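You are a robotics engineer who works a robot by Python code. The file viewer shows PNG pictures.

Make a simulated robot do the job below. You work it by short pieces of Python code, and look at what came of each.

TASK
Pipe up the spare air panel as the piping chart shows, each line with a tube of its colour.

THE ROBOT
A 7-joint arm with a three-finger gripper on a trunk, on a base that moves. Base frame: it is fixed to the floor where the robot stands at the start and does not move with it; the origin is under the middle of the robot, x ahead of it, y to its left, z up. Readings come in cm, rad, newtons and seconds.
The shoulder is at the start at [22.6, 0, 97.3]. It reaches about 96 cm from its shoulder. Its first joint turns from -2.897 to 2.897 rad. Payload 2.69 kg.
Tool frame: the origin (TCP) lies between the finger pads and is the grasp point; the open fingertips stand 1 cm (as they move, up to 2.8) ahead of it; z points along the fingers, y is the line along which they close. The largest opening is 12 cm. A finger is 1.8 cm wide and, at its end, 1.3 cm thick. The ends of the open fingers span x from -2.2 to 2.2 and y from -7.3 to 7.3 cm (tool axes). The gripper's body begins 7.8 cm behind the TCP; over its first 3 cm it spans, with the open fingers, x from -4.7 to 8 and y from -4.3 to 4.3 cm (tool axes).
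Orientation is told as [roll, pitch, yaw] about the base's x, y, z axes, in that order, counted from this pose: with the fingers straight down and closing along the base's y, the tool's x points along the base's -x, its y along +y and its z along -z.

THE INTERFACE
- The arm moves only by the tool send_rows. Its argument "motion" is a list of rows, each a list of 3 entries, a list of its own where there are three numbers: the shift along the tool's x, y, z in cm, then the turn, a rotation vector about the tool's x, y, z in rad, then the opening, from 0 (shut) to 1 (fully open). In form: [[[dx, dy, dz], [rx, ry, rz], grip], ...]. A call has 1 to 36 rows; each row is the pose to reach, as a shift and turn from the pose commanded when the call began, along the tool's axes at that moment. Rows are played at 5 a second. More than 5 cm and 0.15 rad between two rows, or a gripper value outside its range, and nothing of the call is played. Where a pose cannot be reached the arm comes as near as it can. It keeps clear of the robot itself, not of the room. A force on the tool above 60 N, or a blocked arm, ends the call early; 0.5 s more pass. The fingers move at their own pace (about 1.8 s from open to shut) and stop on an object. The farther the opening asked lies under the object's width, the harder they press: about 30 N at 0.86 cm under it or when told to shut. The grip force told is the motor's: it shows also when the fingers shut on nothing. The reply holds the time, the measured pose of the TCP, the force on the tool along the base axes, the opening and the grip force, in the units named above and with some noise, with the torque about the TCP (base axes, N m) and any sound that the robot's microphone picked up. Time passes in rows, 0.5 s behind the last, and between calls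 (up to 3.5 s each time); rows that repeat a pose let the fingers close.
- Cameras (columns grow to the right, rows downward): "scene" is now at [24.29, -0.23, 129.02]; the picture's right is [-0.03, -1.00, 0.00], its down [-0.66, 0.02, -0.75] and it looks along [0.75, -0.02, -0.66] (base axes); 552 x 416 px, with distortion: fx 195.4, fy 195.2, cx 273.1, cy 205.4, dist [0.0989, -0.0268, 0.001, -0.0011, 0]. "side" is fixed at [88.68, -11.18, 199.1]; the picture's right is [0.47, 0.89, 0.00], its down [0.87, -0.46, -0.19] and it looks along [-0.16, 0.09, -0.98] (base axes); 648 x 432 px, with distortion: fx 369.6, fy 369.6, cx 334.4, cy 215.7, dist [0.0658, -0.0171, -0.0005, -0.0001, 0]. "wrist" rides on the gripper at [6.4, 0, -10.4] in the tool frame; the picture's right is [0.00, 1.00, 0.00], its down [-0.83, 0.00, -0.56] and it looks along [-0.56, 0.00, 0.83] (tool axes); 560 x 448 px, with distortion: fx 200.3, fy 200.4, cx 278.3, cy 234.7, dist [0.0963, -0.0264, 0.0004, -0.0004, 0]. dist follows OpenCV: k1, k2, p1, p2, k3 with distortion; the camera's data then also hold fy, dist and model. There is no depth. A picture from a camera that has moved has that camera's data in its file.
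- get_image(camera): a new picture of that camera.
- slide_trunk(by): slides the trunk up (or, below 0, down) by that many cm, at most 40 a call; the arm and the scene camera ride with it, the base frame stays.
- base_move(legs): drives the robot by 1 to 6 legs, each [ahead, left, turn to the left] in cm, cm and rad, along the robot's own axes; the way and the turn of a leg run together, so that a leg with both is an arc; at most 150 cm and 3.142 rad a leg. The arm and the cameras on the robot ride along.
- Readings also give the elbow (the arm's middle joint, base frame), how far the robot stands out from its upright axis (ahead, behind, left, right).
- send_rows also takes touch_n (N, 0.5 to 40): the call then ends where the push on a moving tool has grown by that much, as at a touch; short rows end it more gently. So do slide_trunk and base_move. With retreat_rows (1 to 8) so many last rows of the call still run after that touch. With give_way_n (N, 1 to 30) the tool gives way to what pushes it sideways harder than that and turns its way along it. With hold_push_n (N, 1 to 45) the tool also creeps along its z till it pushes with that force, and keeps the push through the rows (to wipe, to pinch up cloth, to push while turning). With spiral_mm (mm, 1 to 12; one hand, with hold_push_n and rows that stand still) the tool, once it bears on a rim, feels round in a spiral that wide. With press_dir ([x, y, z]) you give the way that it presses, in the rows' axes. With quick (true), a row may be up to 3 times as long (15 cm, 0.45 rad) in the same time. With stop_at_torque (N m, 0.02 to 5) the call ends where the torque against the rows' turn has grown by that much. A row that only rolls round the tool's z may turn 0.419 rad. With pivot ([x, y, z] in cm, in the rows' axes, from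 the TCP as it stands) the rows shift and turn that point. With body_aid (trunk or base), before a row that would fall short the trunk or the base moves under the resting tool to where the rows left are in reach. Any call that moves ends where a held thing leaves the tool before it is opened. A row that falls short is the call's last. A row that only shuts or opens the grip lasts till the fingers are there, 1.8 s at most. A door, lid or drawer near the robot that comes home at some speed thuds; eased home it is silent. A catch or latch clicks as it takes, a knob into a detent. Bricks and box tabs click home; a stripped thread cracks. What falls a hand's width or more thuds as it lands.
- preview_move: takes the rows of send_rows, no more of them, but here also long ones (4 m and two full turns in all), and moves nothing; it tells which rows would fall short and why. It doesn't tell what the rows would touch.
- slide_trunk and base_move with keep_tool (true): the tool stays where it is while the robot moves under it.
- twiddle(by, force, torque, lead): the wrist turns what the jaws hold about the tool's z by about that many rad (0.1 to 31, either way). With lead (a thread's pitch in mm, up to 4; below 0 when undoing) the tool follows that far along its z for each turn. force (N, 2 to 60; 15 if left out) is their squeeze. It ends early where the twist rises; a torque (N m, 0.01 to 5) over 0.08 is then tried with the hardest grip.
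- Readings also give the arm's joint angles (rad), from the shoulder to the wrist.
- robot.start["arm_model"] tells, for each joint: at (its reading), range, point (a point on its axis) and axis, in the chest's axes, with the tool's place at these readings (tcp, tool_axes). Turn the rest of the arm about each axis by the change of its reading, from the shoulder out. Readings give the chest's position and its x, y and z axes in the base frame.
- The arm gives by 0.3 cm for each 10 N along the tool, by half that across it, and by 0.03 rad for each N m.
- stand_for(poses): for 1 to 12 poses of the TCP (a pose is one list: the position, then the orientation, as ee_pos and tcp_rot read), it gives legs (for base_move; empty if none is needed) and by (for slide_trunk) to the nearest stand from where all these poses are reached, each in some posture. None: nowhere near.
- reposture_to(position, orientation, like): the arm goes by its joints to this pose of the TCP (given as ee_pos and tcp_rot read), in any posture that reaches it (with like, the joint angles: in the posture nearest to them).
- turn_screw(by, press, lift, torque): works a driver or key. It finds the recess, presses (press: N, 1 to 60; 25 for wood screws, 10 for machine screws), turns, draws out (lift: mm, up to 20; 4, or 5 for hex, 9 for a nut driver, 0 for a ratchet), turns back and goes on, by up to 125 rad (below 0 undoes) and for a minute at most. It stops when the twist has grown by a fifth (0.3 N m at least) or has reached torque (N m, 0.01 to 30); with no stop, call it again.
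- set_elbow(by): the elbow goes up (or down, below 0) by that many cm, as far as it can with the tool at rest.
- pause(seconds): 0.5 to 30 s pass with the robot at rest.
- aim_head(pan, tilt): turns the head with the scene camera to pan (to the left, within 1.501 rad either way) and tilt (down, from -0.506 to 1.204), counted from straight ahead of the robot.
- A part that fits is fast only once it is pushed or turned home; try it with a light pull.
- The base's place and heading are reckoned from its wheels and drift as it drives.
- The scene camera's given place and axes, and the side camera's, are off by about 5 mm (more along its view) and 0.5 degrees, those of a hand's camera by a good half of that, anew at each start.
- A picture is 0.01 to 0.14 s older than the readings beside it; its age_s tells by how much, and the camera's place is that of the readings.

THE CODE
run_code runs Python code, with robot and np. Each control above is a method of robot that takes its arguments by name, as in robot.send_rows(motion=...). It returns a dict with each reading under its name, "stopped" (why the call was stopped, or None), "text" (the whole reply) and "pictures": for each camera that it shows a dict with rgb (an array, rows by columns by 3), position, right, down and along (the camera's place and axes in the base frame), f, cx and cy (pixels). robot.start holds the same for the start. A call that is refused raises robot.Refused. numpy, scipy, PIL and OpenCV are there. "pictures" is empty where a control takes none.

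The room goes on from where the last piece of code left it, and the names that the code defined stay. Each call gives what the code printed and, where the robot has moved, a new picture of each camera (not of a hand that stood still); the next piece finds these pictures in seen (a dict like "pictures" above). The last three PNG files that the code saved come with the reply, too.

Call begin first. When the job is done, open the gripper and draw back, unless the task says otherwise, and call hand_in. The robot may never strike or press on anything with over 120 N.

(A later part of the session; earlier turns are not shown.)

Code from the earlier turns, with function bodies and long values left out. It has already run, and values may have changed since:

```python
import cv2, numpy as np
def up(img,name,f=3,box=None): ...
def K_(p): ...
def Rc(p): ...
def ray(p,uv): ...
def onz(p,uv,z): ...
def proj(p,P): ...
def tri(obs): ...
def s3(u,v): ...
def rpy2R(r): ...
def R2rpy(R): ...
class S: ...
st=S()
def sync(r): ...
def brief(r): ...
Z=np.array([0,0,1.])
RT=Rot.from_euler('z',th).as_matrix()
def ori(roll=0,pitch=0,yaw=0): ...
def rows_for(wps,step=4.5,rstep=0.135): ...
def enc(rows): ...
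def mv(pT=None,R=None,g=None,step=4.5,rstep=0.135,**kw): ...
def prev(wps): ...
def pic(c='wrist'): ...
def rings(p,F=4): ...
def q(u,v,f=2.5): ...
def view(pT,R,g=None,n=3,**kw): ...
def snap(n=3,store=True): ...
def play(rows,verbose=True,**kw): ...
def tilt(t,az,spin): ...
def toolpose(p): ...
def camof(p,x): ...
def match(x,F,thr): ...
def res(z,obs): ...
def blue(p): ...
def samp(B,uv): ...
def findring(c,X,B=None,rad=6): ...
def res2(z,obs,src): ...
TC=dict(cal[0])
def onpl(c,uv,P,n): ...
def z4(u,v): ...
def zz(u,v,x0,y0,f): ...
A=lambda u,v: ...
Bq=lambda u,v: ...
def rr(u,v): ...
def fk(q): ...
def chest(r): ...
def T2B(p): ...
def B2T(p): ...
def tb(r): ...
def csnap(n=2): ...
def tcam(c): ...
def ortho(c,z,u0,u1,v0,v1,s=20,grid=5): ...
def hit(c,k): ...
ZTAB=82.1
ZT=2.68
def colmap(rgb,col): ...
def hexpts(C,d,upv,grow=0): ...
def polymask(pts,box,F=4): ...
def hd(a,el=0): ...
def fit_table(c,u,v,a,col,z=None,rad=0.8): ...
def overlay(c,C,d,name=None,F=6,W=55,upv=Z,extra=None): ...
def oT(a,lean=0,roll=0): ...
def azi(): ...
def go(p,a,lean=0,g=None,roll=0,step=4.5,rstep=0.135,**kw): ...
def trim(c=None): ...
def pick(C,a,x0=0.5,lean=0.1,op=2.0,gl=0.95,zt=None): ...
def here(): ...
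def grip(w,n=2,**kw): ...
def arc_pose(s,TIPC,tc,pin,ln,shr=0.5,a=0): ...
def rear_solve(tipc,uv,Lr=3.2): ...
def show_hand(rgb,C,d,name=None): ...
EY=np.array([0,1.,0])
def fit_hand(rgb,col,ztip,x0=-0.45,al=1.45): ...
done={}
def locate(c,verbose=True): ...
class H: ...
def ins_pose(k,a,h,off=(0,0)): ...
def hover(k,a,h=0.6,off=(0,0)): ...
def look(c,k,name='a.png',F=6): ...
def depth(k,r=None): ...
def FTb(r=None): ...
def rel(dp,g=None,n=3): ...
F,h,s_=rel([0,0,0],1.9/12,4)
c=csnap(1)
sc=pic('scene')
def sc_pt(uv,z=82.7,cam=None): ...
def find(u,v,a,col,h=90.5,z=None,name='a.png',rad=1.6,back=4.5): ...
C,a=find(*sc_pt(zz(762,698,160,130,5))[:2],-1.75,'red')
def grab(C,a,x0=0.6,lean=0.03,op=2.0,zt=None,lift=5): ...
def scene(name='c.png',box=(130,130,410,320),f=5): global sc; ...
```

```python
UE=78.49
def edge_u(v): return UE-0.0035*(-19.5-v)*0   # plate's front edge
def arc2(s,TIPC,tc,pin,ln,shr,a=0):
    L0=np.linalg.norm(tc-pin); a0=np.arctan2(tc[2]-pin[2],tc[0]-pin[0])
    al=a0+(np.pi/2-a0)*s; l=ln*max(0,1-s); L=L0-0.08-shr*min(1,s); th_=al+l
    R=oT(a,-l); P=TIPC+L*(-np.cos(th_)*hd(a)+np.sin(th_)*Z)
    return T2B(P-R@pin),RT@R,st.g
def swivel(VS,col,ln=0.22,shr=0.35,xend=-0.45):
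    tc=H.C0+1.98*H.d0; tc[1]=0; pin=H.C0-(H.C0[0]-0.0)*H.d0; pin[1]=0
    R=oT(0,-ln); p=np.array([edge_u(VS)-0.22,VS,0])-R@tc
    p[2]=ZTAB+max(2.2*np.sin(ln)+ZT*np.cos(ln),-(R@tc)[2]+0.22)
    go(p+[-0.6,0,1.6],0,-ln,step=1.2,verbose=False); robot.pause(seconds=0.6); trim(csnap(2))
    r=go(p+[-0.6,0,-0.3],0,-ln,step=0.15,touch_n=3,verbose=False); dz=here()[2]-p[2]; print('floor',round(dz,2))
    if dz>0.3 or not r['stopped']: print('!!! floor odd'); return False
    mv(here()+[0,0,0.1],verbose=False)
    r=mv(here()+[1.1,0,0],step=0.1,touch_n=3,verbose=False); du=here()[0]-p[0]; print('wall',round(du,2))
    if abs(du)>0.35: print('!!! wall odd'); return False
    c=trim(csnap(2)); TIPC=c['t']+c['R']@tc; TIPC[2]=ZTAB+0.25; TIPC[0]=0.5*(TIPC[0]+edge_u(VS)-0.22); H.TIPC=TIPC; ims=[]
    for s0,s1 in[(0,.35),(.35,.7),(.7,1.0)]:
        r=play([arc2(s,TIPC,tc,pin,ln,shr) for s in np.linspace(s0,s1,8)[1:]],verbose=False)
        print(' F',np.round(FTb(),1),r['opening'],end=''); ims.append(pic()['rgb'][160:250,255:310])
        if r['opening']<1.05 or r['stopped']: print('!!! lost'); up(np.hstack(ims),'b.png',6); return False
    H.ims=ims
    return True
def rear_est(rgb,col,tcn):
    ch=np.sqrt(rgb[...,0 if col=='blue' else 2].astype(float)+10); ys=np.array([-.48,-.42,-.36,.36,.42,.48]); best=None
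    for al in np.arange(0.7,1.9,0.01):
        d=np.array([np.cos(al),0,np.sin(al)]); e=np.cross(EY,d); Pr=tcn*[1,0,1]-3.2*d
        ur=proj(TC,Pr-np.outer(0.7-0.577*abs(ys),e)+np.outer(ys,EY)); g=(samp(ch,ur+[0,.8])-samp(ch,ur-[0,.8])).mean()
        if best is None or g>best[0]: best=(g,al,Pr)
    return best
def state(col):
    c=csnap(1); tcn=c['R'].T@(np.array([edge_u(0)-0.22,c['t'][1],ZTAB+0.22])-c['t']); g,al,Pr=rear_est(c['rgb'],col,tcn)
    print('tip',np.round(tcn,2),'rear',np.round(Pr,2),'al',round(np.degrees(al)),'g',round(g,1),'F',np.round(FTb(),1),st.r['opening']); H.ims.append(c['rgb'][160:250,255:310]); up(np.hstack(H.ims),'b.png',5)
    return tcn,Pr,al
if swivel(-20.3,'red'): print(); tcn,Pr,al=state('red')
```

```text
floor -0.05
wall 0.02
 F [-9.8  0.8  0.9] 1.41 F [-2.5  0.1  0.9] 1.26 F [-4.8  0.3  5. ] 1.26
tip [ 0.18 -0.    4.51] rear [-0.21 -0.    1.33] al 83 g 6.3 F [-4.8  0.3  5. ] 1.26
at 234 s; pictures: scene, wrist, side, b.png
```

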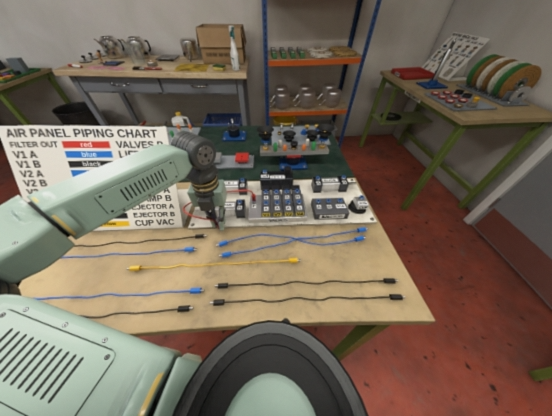

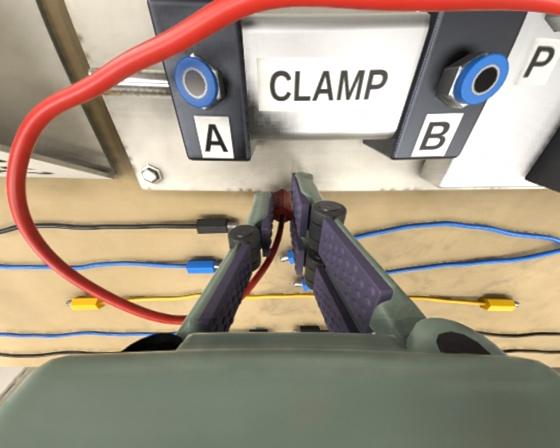

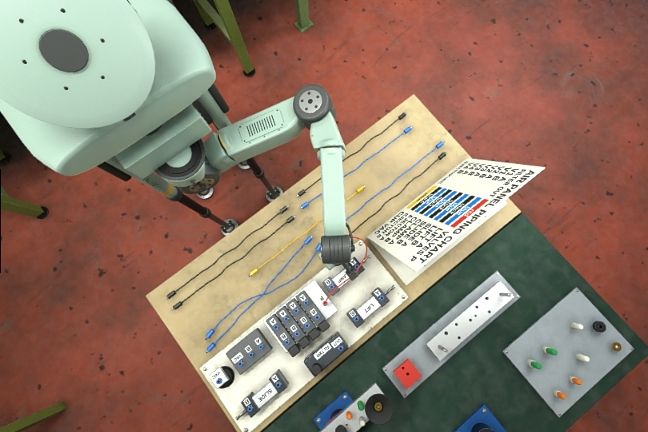

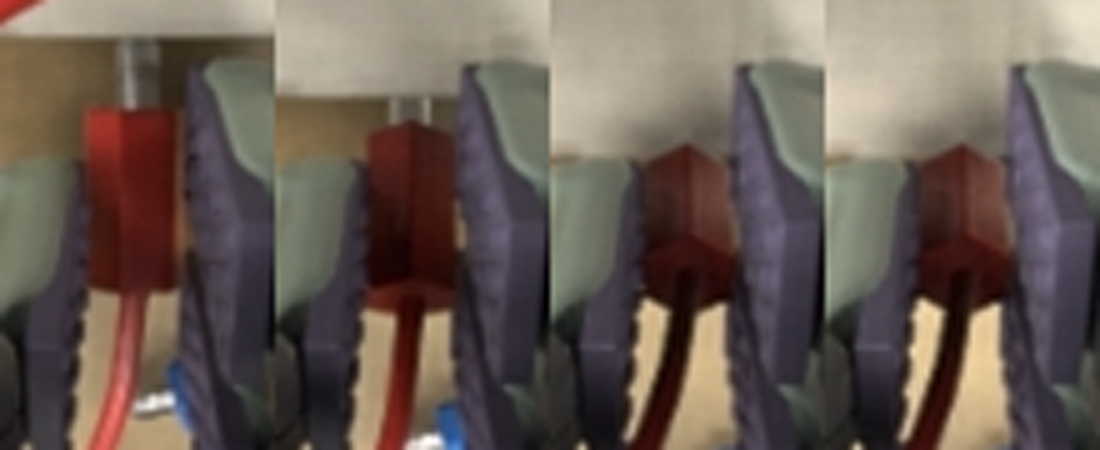

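```python
def finish(col,tcn,Pr,al,tgt=np.radians(87)):
    dx=(tcn[0]-Pr[0])-3.2*np.cos(tgt)
    F=FTb(); dz=(tcn[2]-4.05)+max(0,9-F[2])/24
    mv(here()+[np.clip(dx*1.1,0,0.9),0,-0.03],step=0.12,verbose=False)
    mv(here()+[0,0,-max(0,dz)],step=0.12,verbose=False)
    tcn,Pr,al=state(col); F=FTb()
    mv(here()+[-0.12,0,F[2]/24+0.1],step=0.2,verbose=False); grip(0.0,4,verbose=False); print('open',st.r['opening'],st.r['grasp_force'])
    return tcn
def measure(col,tcn):
    mv(here()+[-1.2,0,0.6],step=0.5,verbose=False); robot.pause(seconds=0.6); trim(csnap(1))
    r=mv(here()+[0,0,-1.3],step=0.1,touch_n=3,verbose=False)
    c=csnap(3); ztip=c['t'][2]-ZTAB
    mv(here()+[0.5,0,3],step=1.5,verbose=False); c=csnap(2)
    xh,(Ch,dh),s_=fit_hand(c['rgb'],col,ztip,tcn[0]); print('ztip',round(ztip,2),'x',round(xh[0],2),'wall x',round(tcn[0],2),'al',round(np.degrees(xh[1]),1),s_,'open',st.r['opening'])
    show_hand(c['rgb'],Ch,dh,'a.png'); H.tip=np.array([xh[0]+0.22*np.cos(xh[1]),0,ztip]); H.al=xh[1]; H.ref=c['rgb']
tcn=finish('red',tcn,Pr,al); measure('red',tcn)
```

```text
tip [-0.09 -0.    4.1 ] rear [-0.32 -0.    0.91] al 86 g 5.1 F [-2.4  0.5 10.8] 1.26
open 1.26 29.1
ztip 4.31 x -0.22 wall x -0.09 al 89.2 [3.1 4.6] open 1.26
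at 248 s; pictures: scene, wrist, side, b.png, a.png
```

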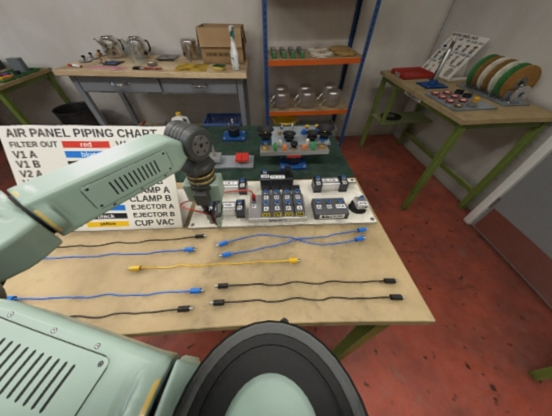

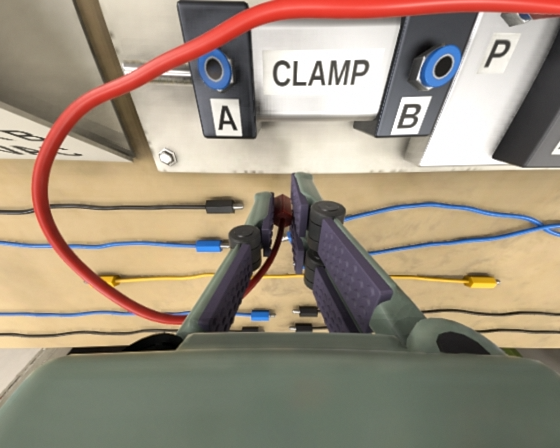

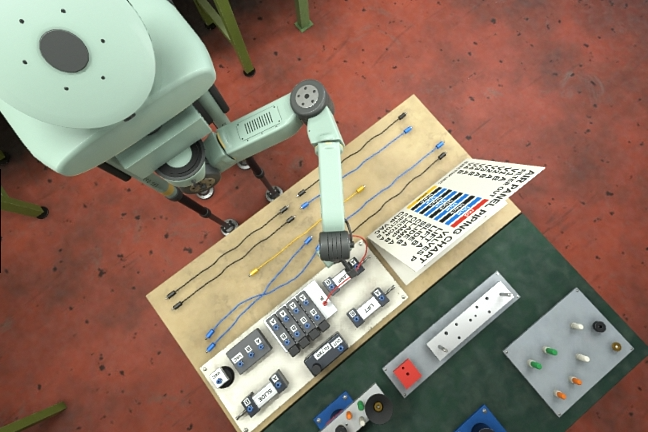

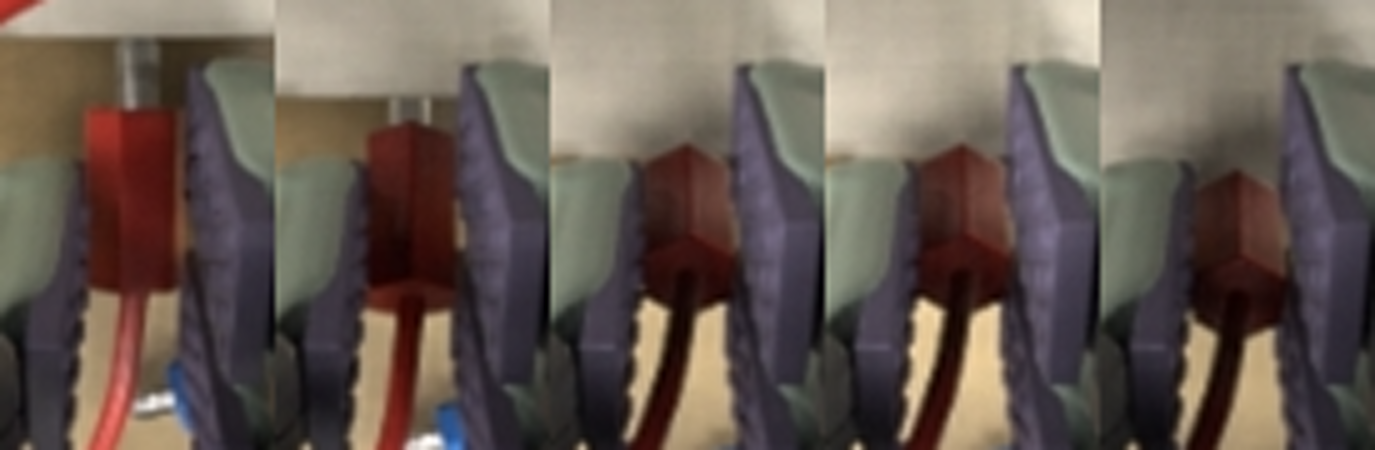

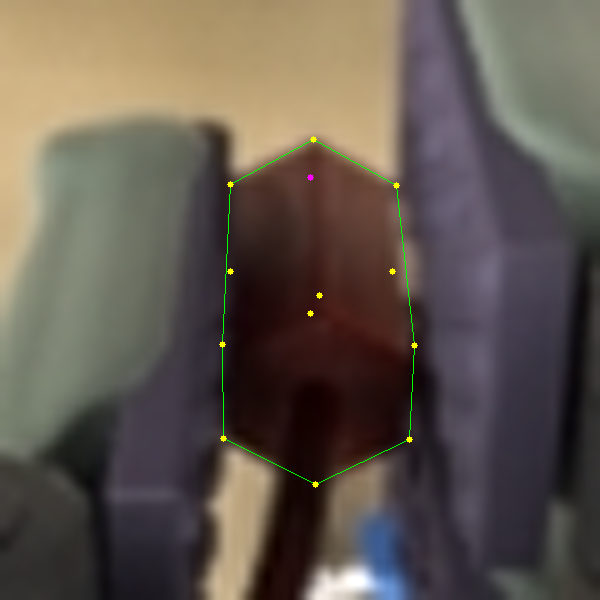

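```python
H.tip[0]+=0.05; H.al-=0.035
go([76,-24,104],0,step=2.5)
go([86,-30,110],0,step=2.5); scene('a.png',(150,90,410,280))
go([99,-33,104],0,step=2.5); scene('b.png',(150,90,410,280))
up(pic('side')['rgb'],'c.png',4,(200,220,420,420))
```

```text
t 249.4 pos [ 75.98 -24.18 103.97] rpy [ 4.00e-03 -2.00e-03 -3.14e+00] F [ 0.4 -0.5 -0.2] op 1.26 gf 29.6 elb [ 46.  -5. 119.] 
t 251.2 pos [ 85.98 -30.06 110.  ] rpy [-0.006  0.    -3.14 ] F [-0.1 -0.8  0. ] op 1.26 gf 29.4 elb [ 57. -12. 121.] 
t 252.9 pos [ 98.95 -33.07 103.85] rpy [-6.000e-03 -2.000e-03 -3.137e+00] F [ 0.6 -0.1 -1.3] op 1.26 gf 29.1 elb [ 67. -21. 117.]
at 253 s; pictures: scene, wrist, side, a.png, b.png, c.png
```

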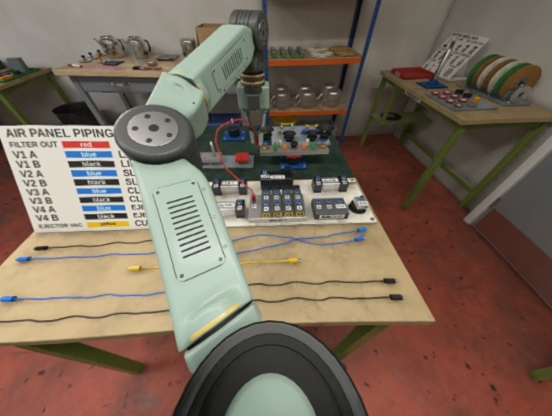

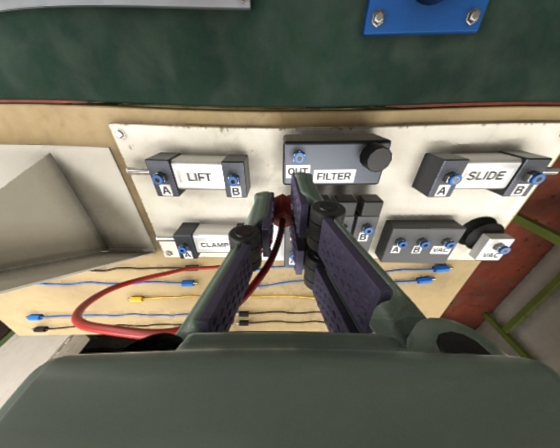

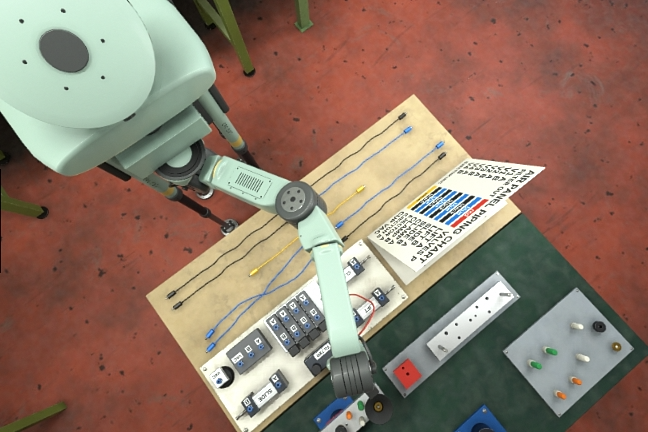

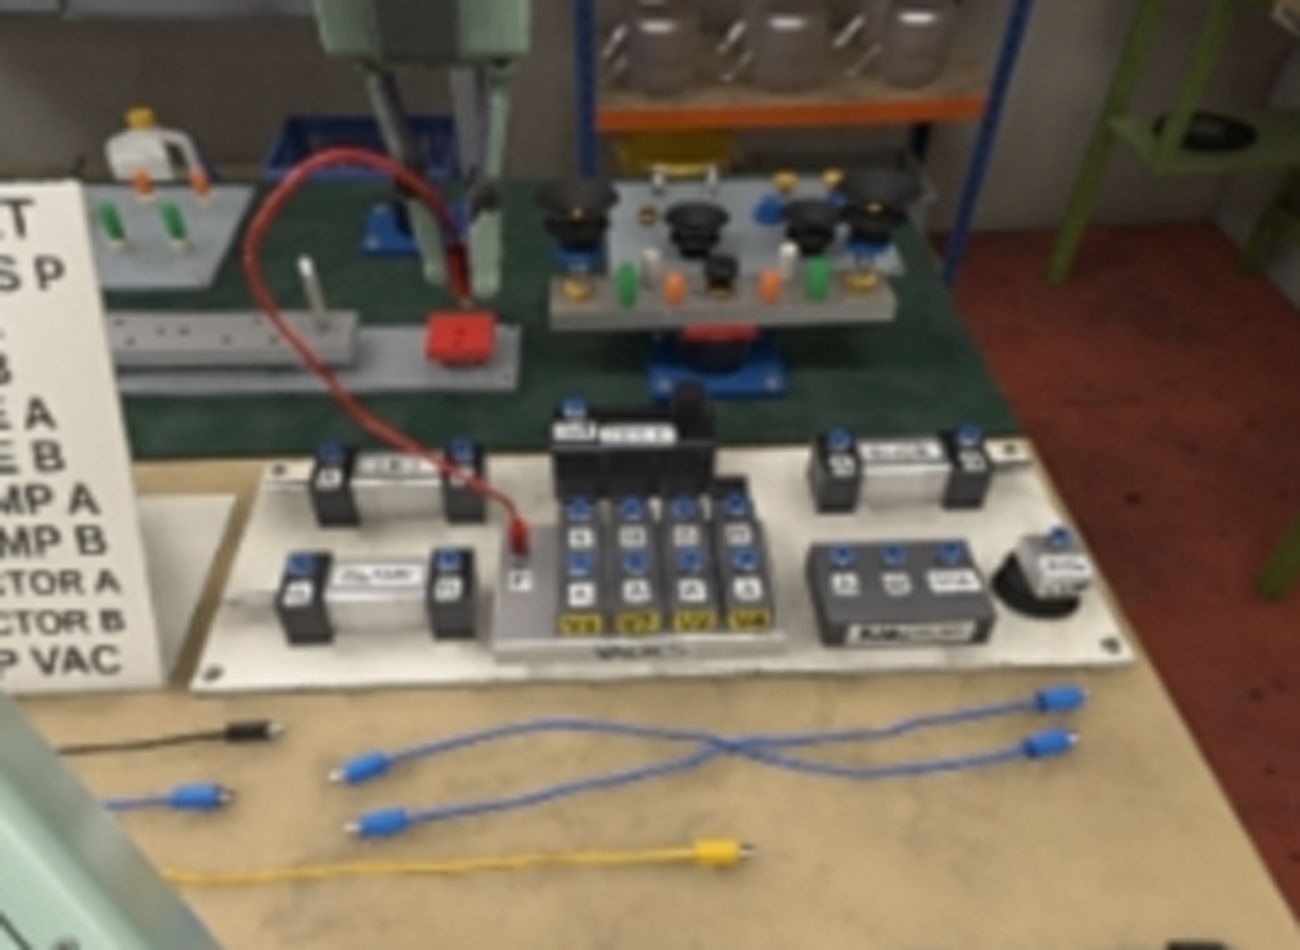

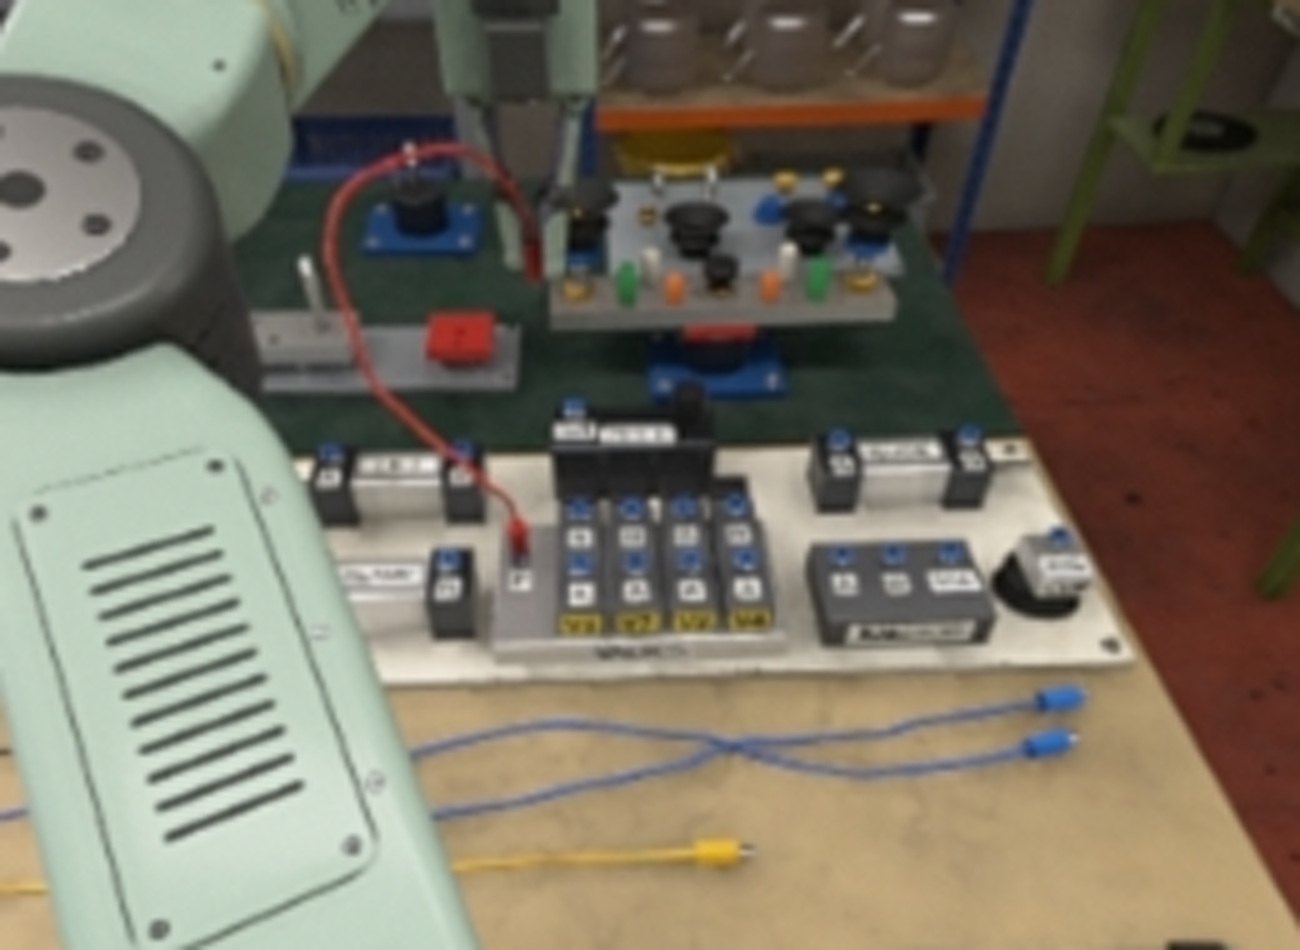

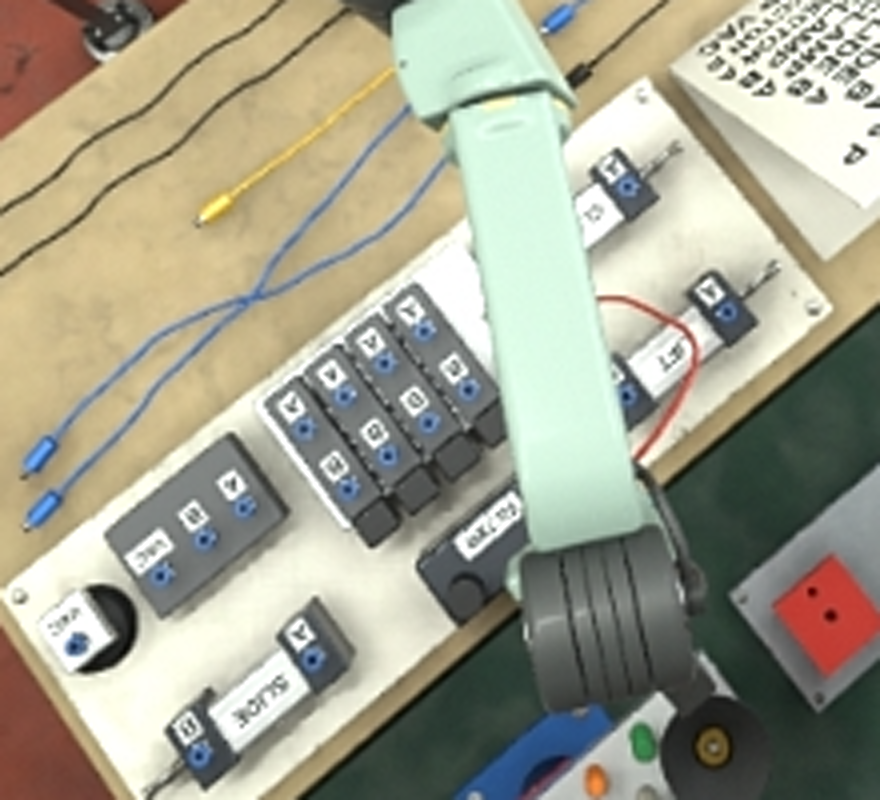

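```python
def push(k):
    r=mv(here()+[0,0,-1.2],step=0.1,touch_n=4,verbose=False); d0=depth(k); print('first touch',d0,np.round(FTb(),1),bool(r['stopped']))
    snapd=[l for l in r['text'].split('\n') if l.startswith('heard')]; F=FTb(); n2=0
    for i in range(14):
        F,h,s_=rel(np.r_[np.clip(F[:2]*0.012,-.06,.06),-0.17]); d=depth(k); snapd+=h
        print('  ',np.round(F,1),d,h or '',s_ or '')
        if F[2]>(16 if snapd else 19) or d[2]<-1.5 or s_: break
        if not snapd and F[2]>9 and d[2]>-0.12: print('!!! on the rim'); break
    H.F=F; return bool(snapd),d
def release(k,col,out=(2,0,5),op=1.9):
    F=H.F; F,h,s_=rel([0,0,F[2]/23]); 
    for i in range(4):
        F,h,s_=rel(np.r_[np.clip(F[:2]*0.012,-.06,.06),0.14]); d=depth(k)
        if F[2]<-4.5: break
    print('pull',np.round(F,1),d,h)
    if F[2]>-3.5: print('!!! not fast'); return False
    F,h,s_=rel([0,0,F[2]/22]); F,h,s_=rel([0,0,0],op/12,4); trim(csnap(1)); done[k]=col
    r=mv(here()+[0,0,2.5],step=0.7,touch_n=5,verbose=False)
    if r['stopped']: print('!!! snag',FTb()); return False
    r=mv(here()+out,step=1.0,touch_n=6); return True
p,ln=ins_pose('OUT',0,3); go(p,0,ln,step=2)
c=hover('OUT',0); look(c,'OUT')
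ok,d=push('OUT')
if ok: release('OUT','red',(3,0,6))
scene('b.png',(150,90,410,280))
```

```text
t 254.5 pos [ 99.49 -35.03  97.12] rpy [ 1.000e-03 -4.200e-02 -3.138e+00] F [-0.   0.3  0.2] op 1.26 gf 29.4 elb [ 68. -21. 114.] 
rings ['LB', 'LA'] corr [ 0.1   0.02 -0.01] res 0.0
rings ['LB', 'LA'] corr [ 0.09 -0.04 -0.04] res 0.1
tip-ring [ 0.01 -0.04  0.61]
first touch [-0.2   0.02 -0.21] [ 0.2 -0.   0. ] True
   [0.  0.5 2.2] [-0.21  0.02 -0.21]  
   [0.2 0.3 5.3] [-0.23 -0.07 -0.27]  
   [0.6 0.8 7.2] [-0.17 -0.   -0.29]  
   [0.8 0.5 8.9] [-0.19 -0.07 -0.48]  
   [ 1.2  0.8 12.1] [-0.19 -0.08 -0.45]  
   [1.1 0.4 9.9] [-0.05  0.02 -0.68]  
   [-1.3 -1.2  9.1] [-0.13 -0.09 -0.91] ['heard: snap'] 
   [ 1.1  0.9 12.8] [-0.12 -0.1  -0.91]  
   [ 1.9  0.7 15.3] [-0.12 -0.09 -0.91]  
   [-0.7 -0.5 18.3] [-0.12 -0.1  -0.92]  
pull [-1.1 -0.5 -7.2] [-0.12 -0.09 -0.91] []
t 280.8 pos [102.47 -35.01 101.63] rpy [ 0.    -0.053  3.139] F [ 0.9 -0.3 -0.6] op 1.92 gf 0.0 elb [ 70. -27. 115.]
at 281 s; pictures: scene, wrist, side, a.png, b.png
```

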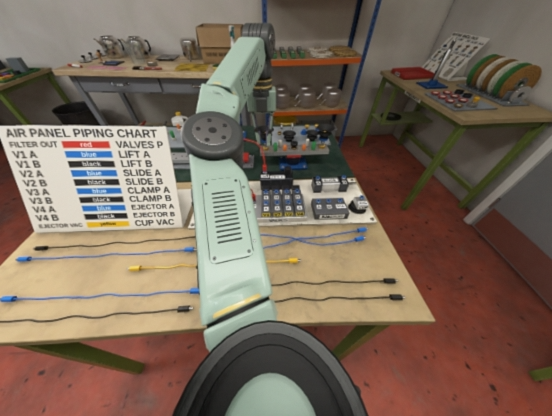

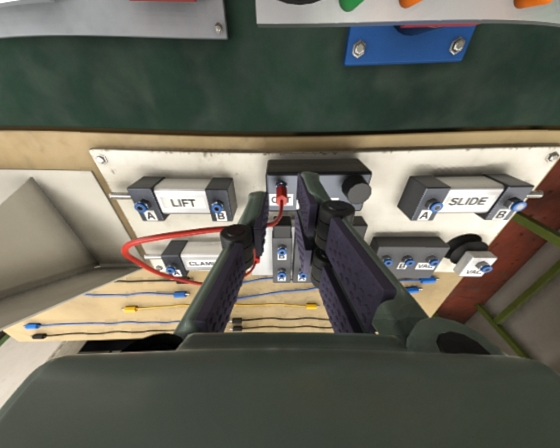

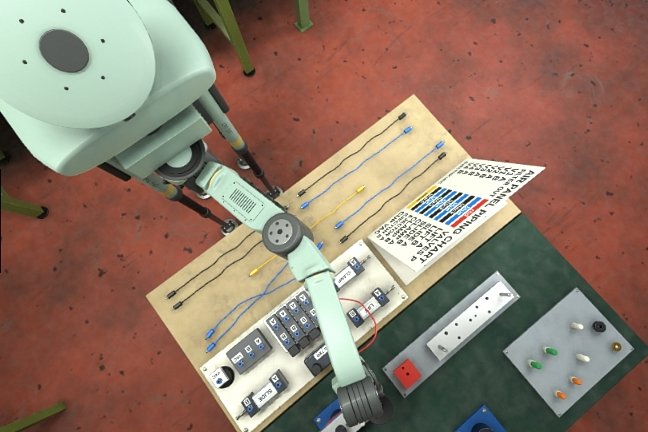

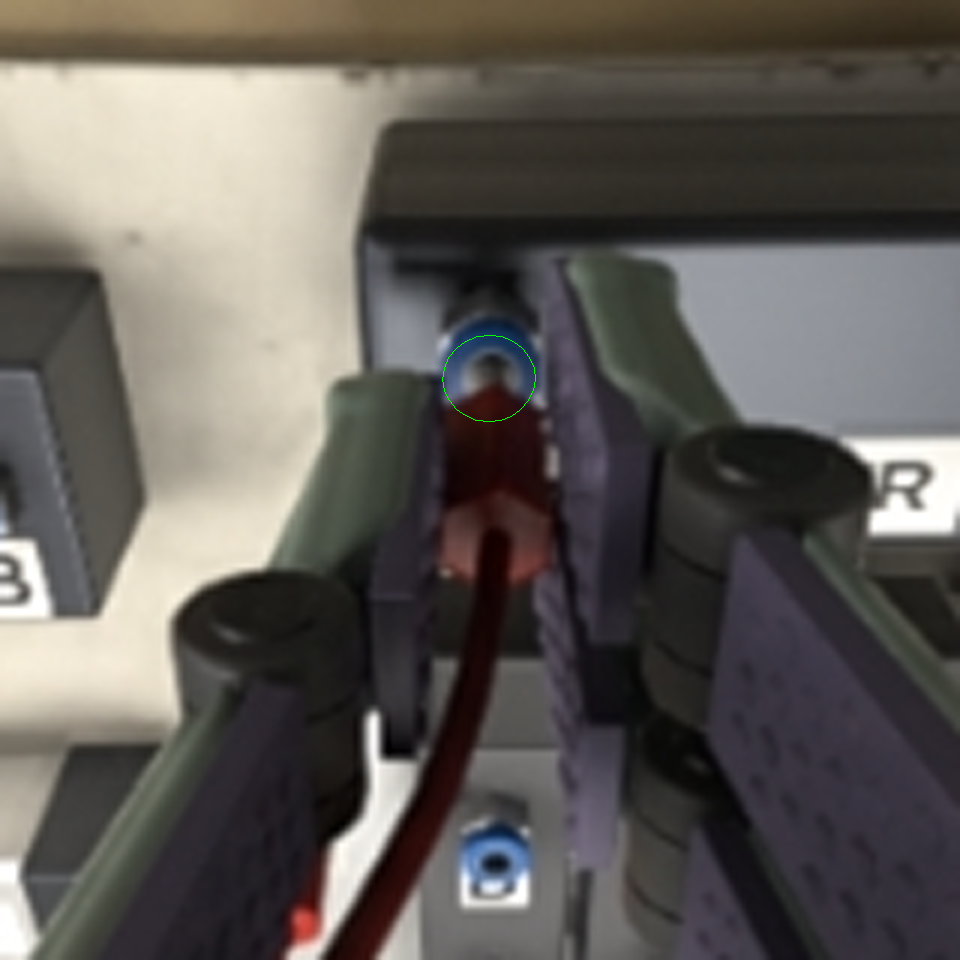

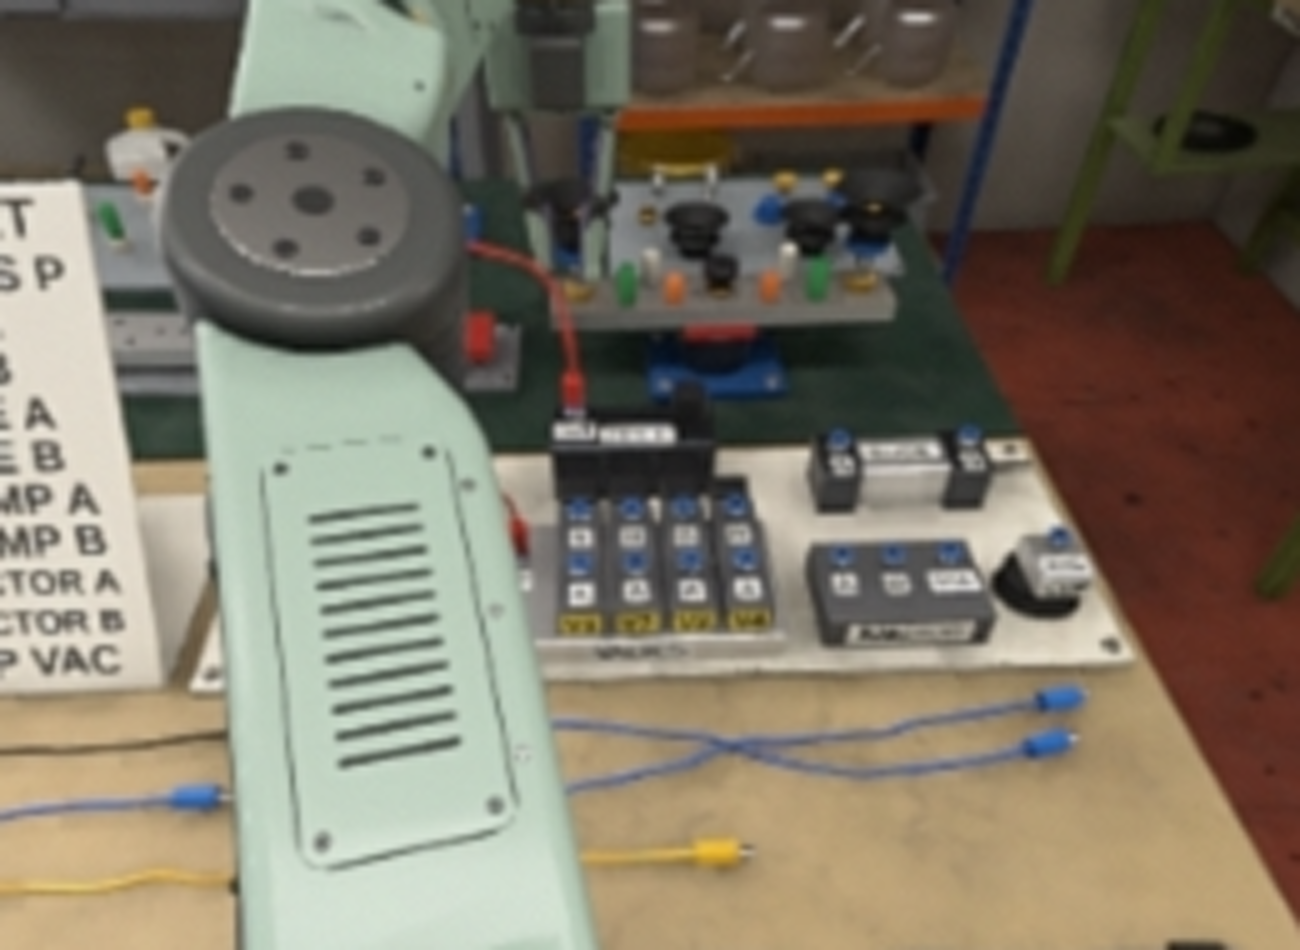

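```python
go([102,-37,113],0,step=2.5)
go([72,-25,113],0)
go([62,-5,105],-0.8,g=0.5)
scene('a.png',(150,110,410,280)); sd=pic('side'); up(sd['rgb'],'c.png',4,(200,220,420,420))
```

```text
!! stop/short None 2.34 0.011 time: 282.3
ee_pos: [106.82, -17.9, 110.67]
tcp_rot: [0.002, -0.01, -2.958]
ft_force: [-1.3, -0.3, 0.2]
torque: [0.0, 0.0, 0.04]
opening: 1.92
grasp_force: 0.1
joint angles: [-0.075, 2.035, 1.778, 0.157, 1.288, 2.005, -0.096]
elbow: [75.17, -23.65, 118.37]
out of reach, approached as far as the arm 
t 282.3 pos [101.97 -36.82 110.67] rpy [ 2.000e-03 -1.000e-02 -3.138e+00] F [-1.3 -0.1  0.2] op 1.92 gf 0.1 elb [ 70. -37. 118.] 
t 284.8 pos [ 72.2  -24.91 113.02] rpy [-0.009  0.01   3.138] F [-0.3  0.1 -0.5] op 1.92 gf 0.0 elb [ 46.  -6. 120.] 
t 286.5 pos [ 61.93  -5.19 105.25] rpy [-5.000e-03  1.000e-03  2.336e+00] F [-0.3  0.2 -0.4] op 6.0 gf 0.0 elb [ 28.  -4. 116.]
at 287 s; pictures: scene, wrist, side, a.png, c.png
```

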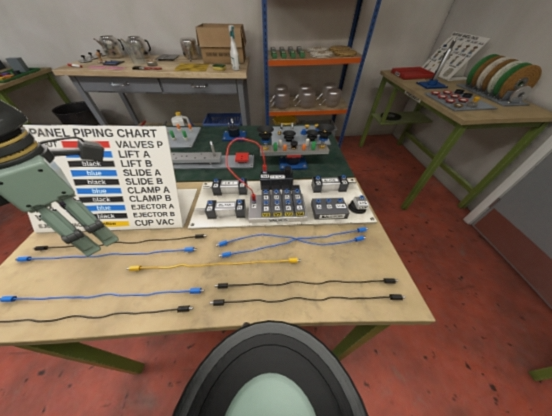

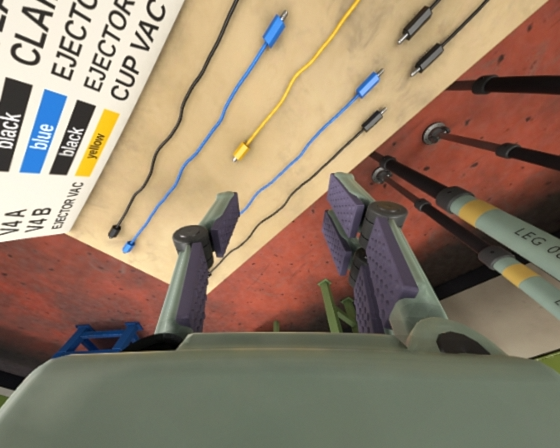

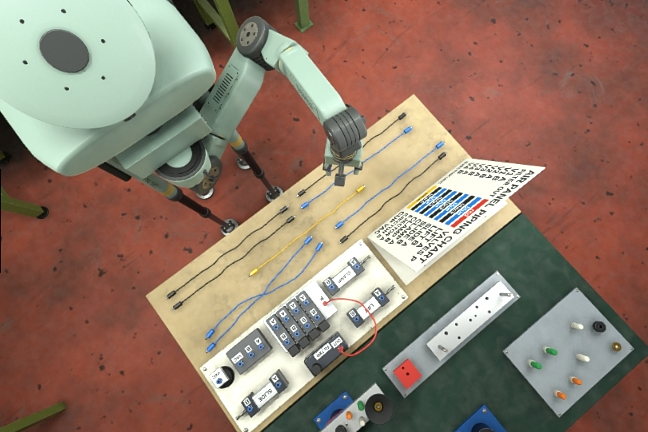

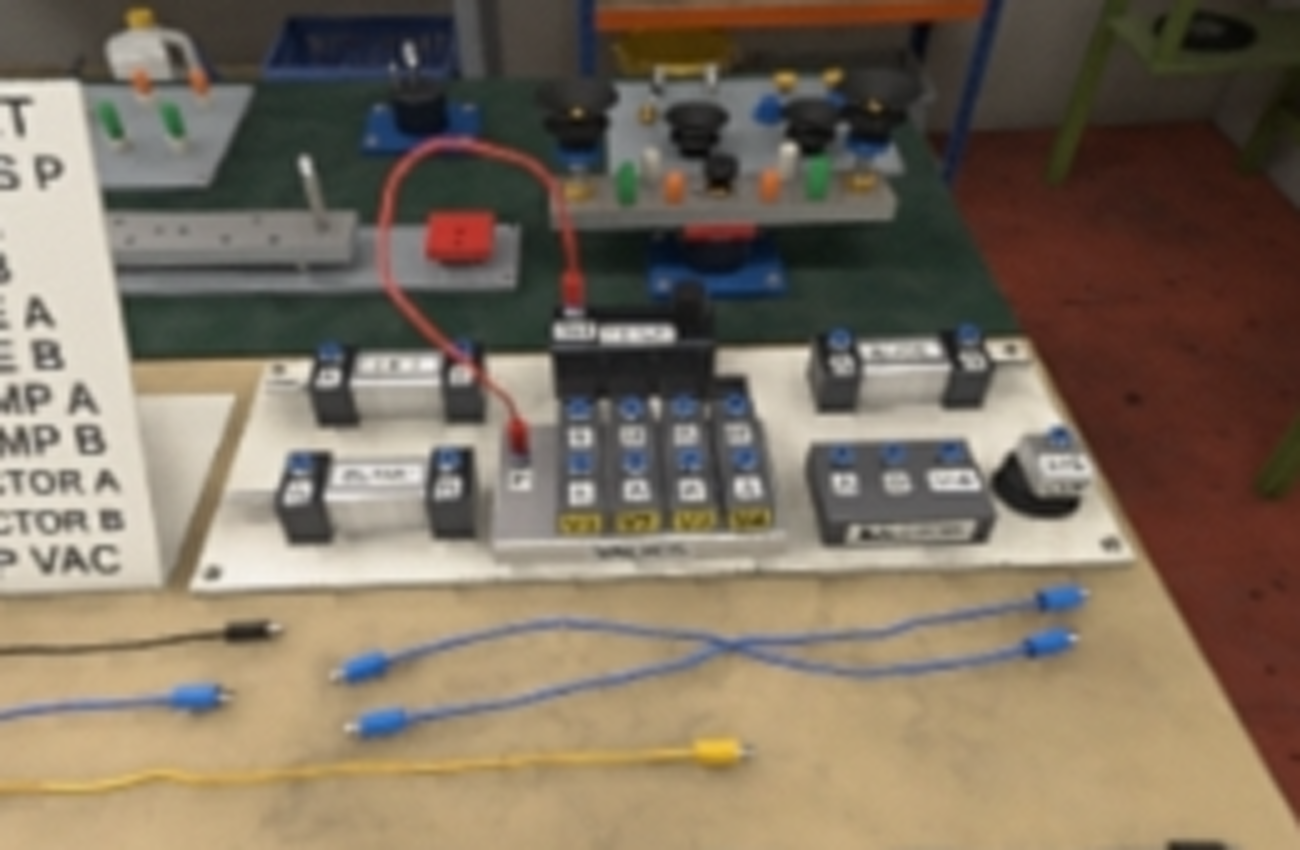

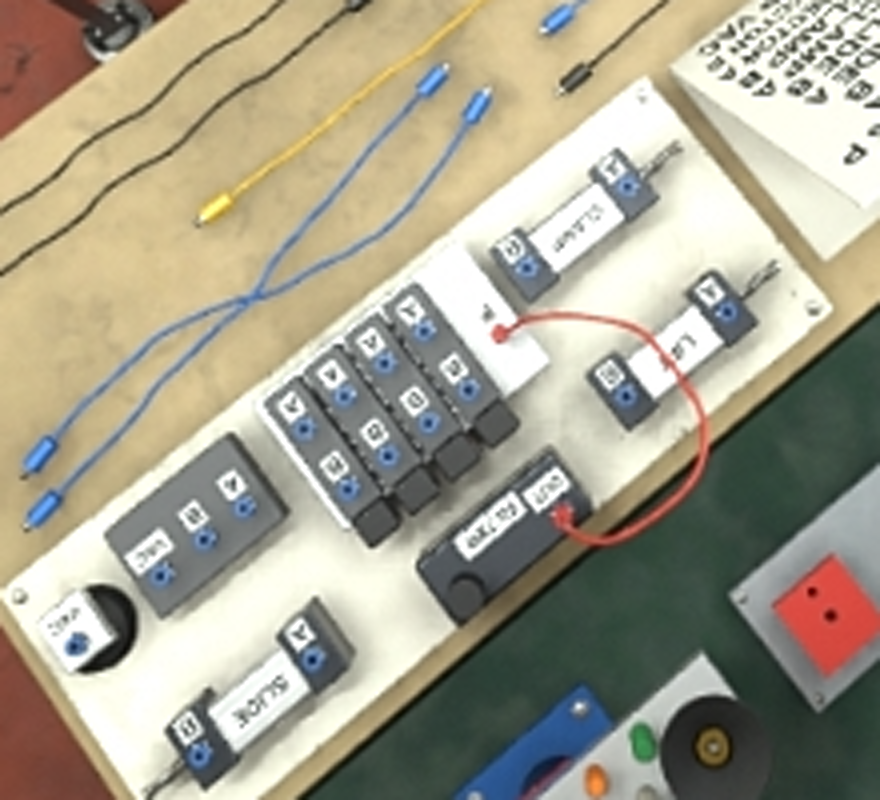

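```python
C,a=find(75.3,-14.7,-1.5,'black',rad=0.8)
```

```text
sleeve [ 75.31 -14.64  -1.52] score 0.45 q [-1.566, 1.761, 1.412, 1.894, 1.34, 1.662, 1.155]
at 290 s; pictures: scene, wrist, side, a.png
```

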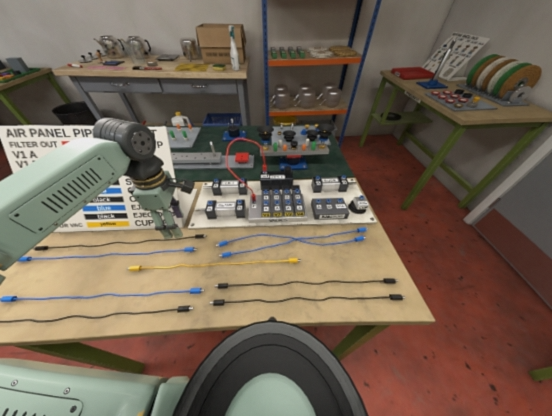

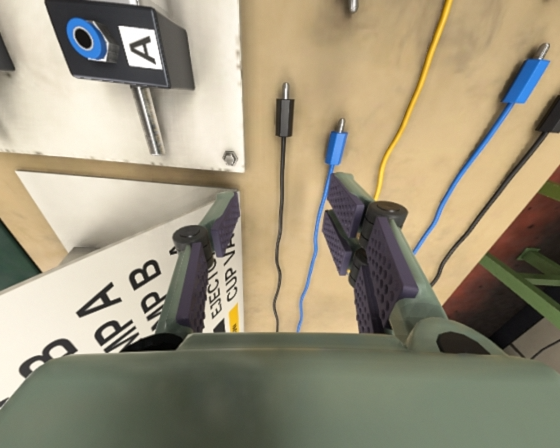

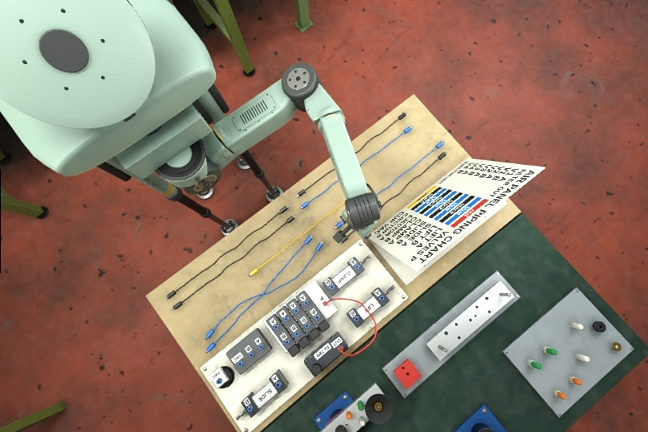

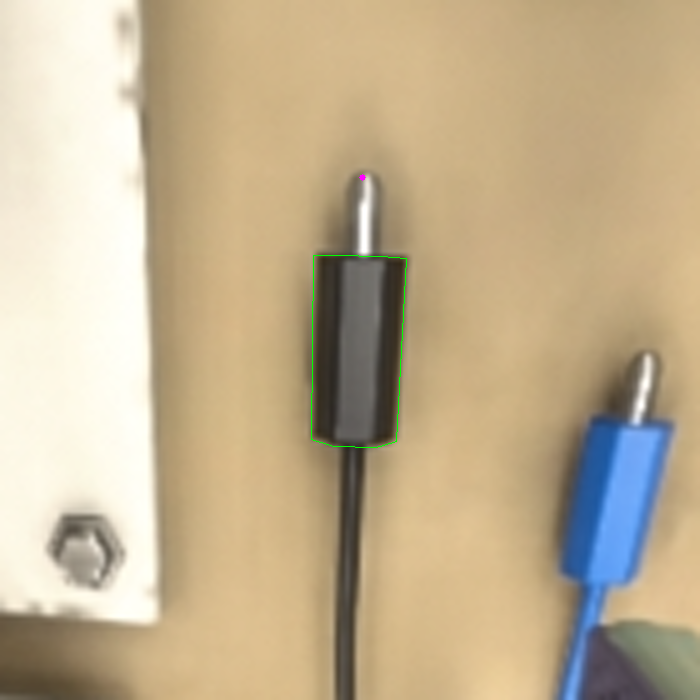

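```python
def upright(VS,col,**kw):
    if not swivel(VS,col,**kw): return False
    print(); tcn,Pr,al=state(col)
    if al<1.1 or Pr[0]<-0.95 or Pr[0]>0.7: print('!!! odd pose'); return False
    tcn=finish(col,tcn,Pr,al); measure(col,tcn); H.tip[0]+=0.05; H.al-=0.035
    return True
if grab(C,a):
    go([69,-22,94],-0.8,step=2.5,rstep=0.1)
    go([74.5,-19.3,90],0,step=2.5,rstep=0.1)
    upright(-19.3,'black')
scene(box=(20,130,400,320),f=4)
```

```text
t 295.5 pos [ 75.31 -13.94  84.9 ] rpy [0.    0.03  1.626] F [-0.   0.3  1.1] op 2.02 gf 0.1 elb [ 42.  -1. 108.] STOP stopped in row 8: the force on the tool changed by as much a
expected touch z 84.84
in hand [0.69 0.06 2.19] open 1.42 gf 13.2
open 1.42
t 301.4 pos [ 69.22 -22.02  93.84] rpy [-0.003  0.004  2.338] F [0.8 0.3 0.4] op 1.42 gf 12.5 elb [ 38.  -2. 116.] 
t 303.4 pos [ 74.55 -19.45  89.9 ] rpy [-1.000e-03  0.000e+00  3.138e+00] F [-0.1  0.8 -0.2] op 1.42 gf 13.1 elb [ 43.  -2. 114.] 
floor -0.04
wall 0.1
 F [-10.9  -1.4   0.7] 1.42 F [-5.4  0.7  1.2] 1.21 F [-4.4  0.5 -1.1] 1.21
tip [-0.03 -0.03  4.57] rear [ 0.09 -0.    1.37] al 92 g 5.6 F [-4.4  0.5 -1.1] 1.21
tip [-0.06 -0.02  3.84] rear [ 0.25 -0.    0.65] al 96 g 4.7 F [-4.2 -0.7  9.6] 1.2
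open 1.2 30.0
ztip 3.97 x -0.26 wall x -0.06 al 99.9 [2.3 4.3] open 1.2
at 333 s; pictures: scene, wrist, side, b.png, a.png, c.png
```

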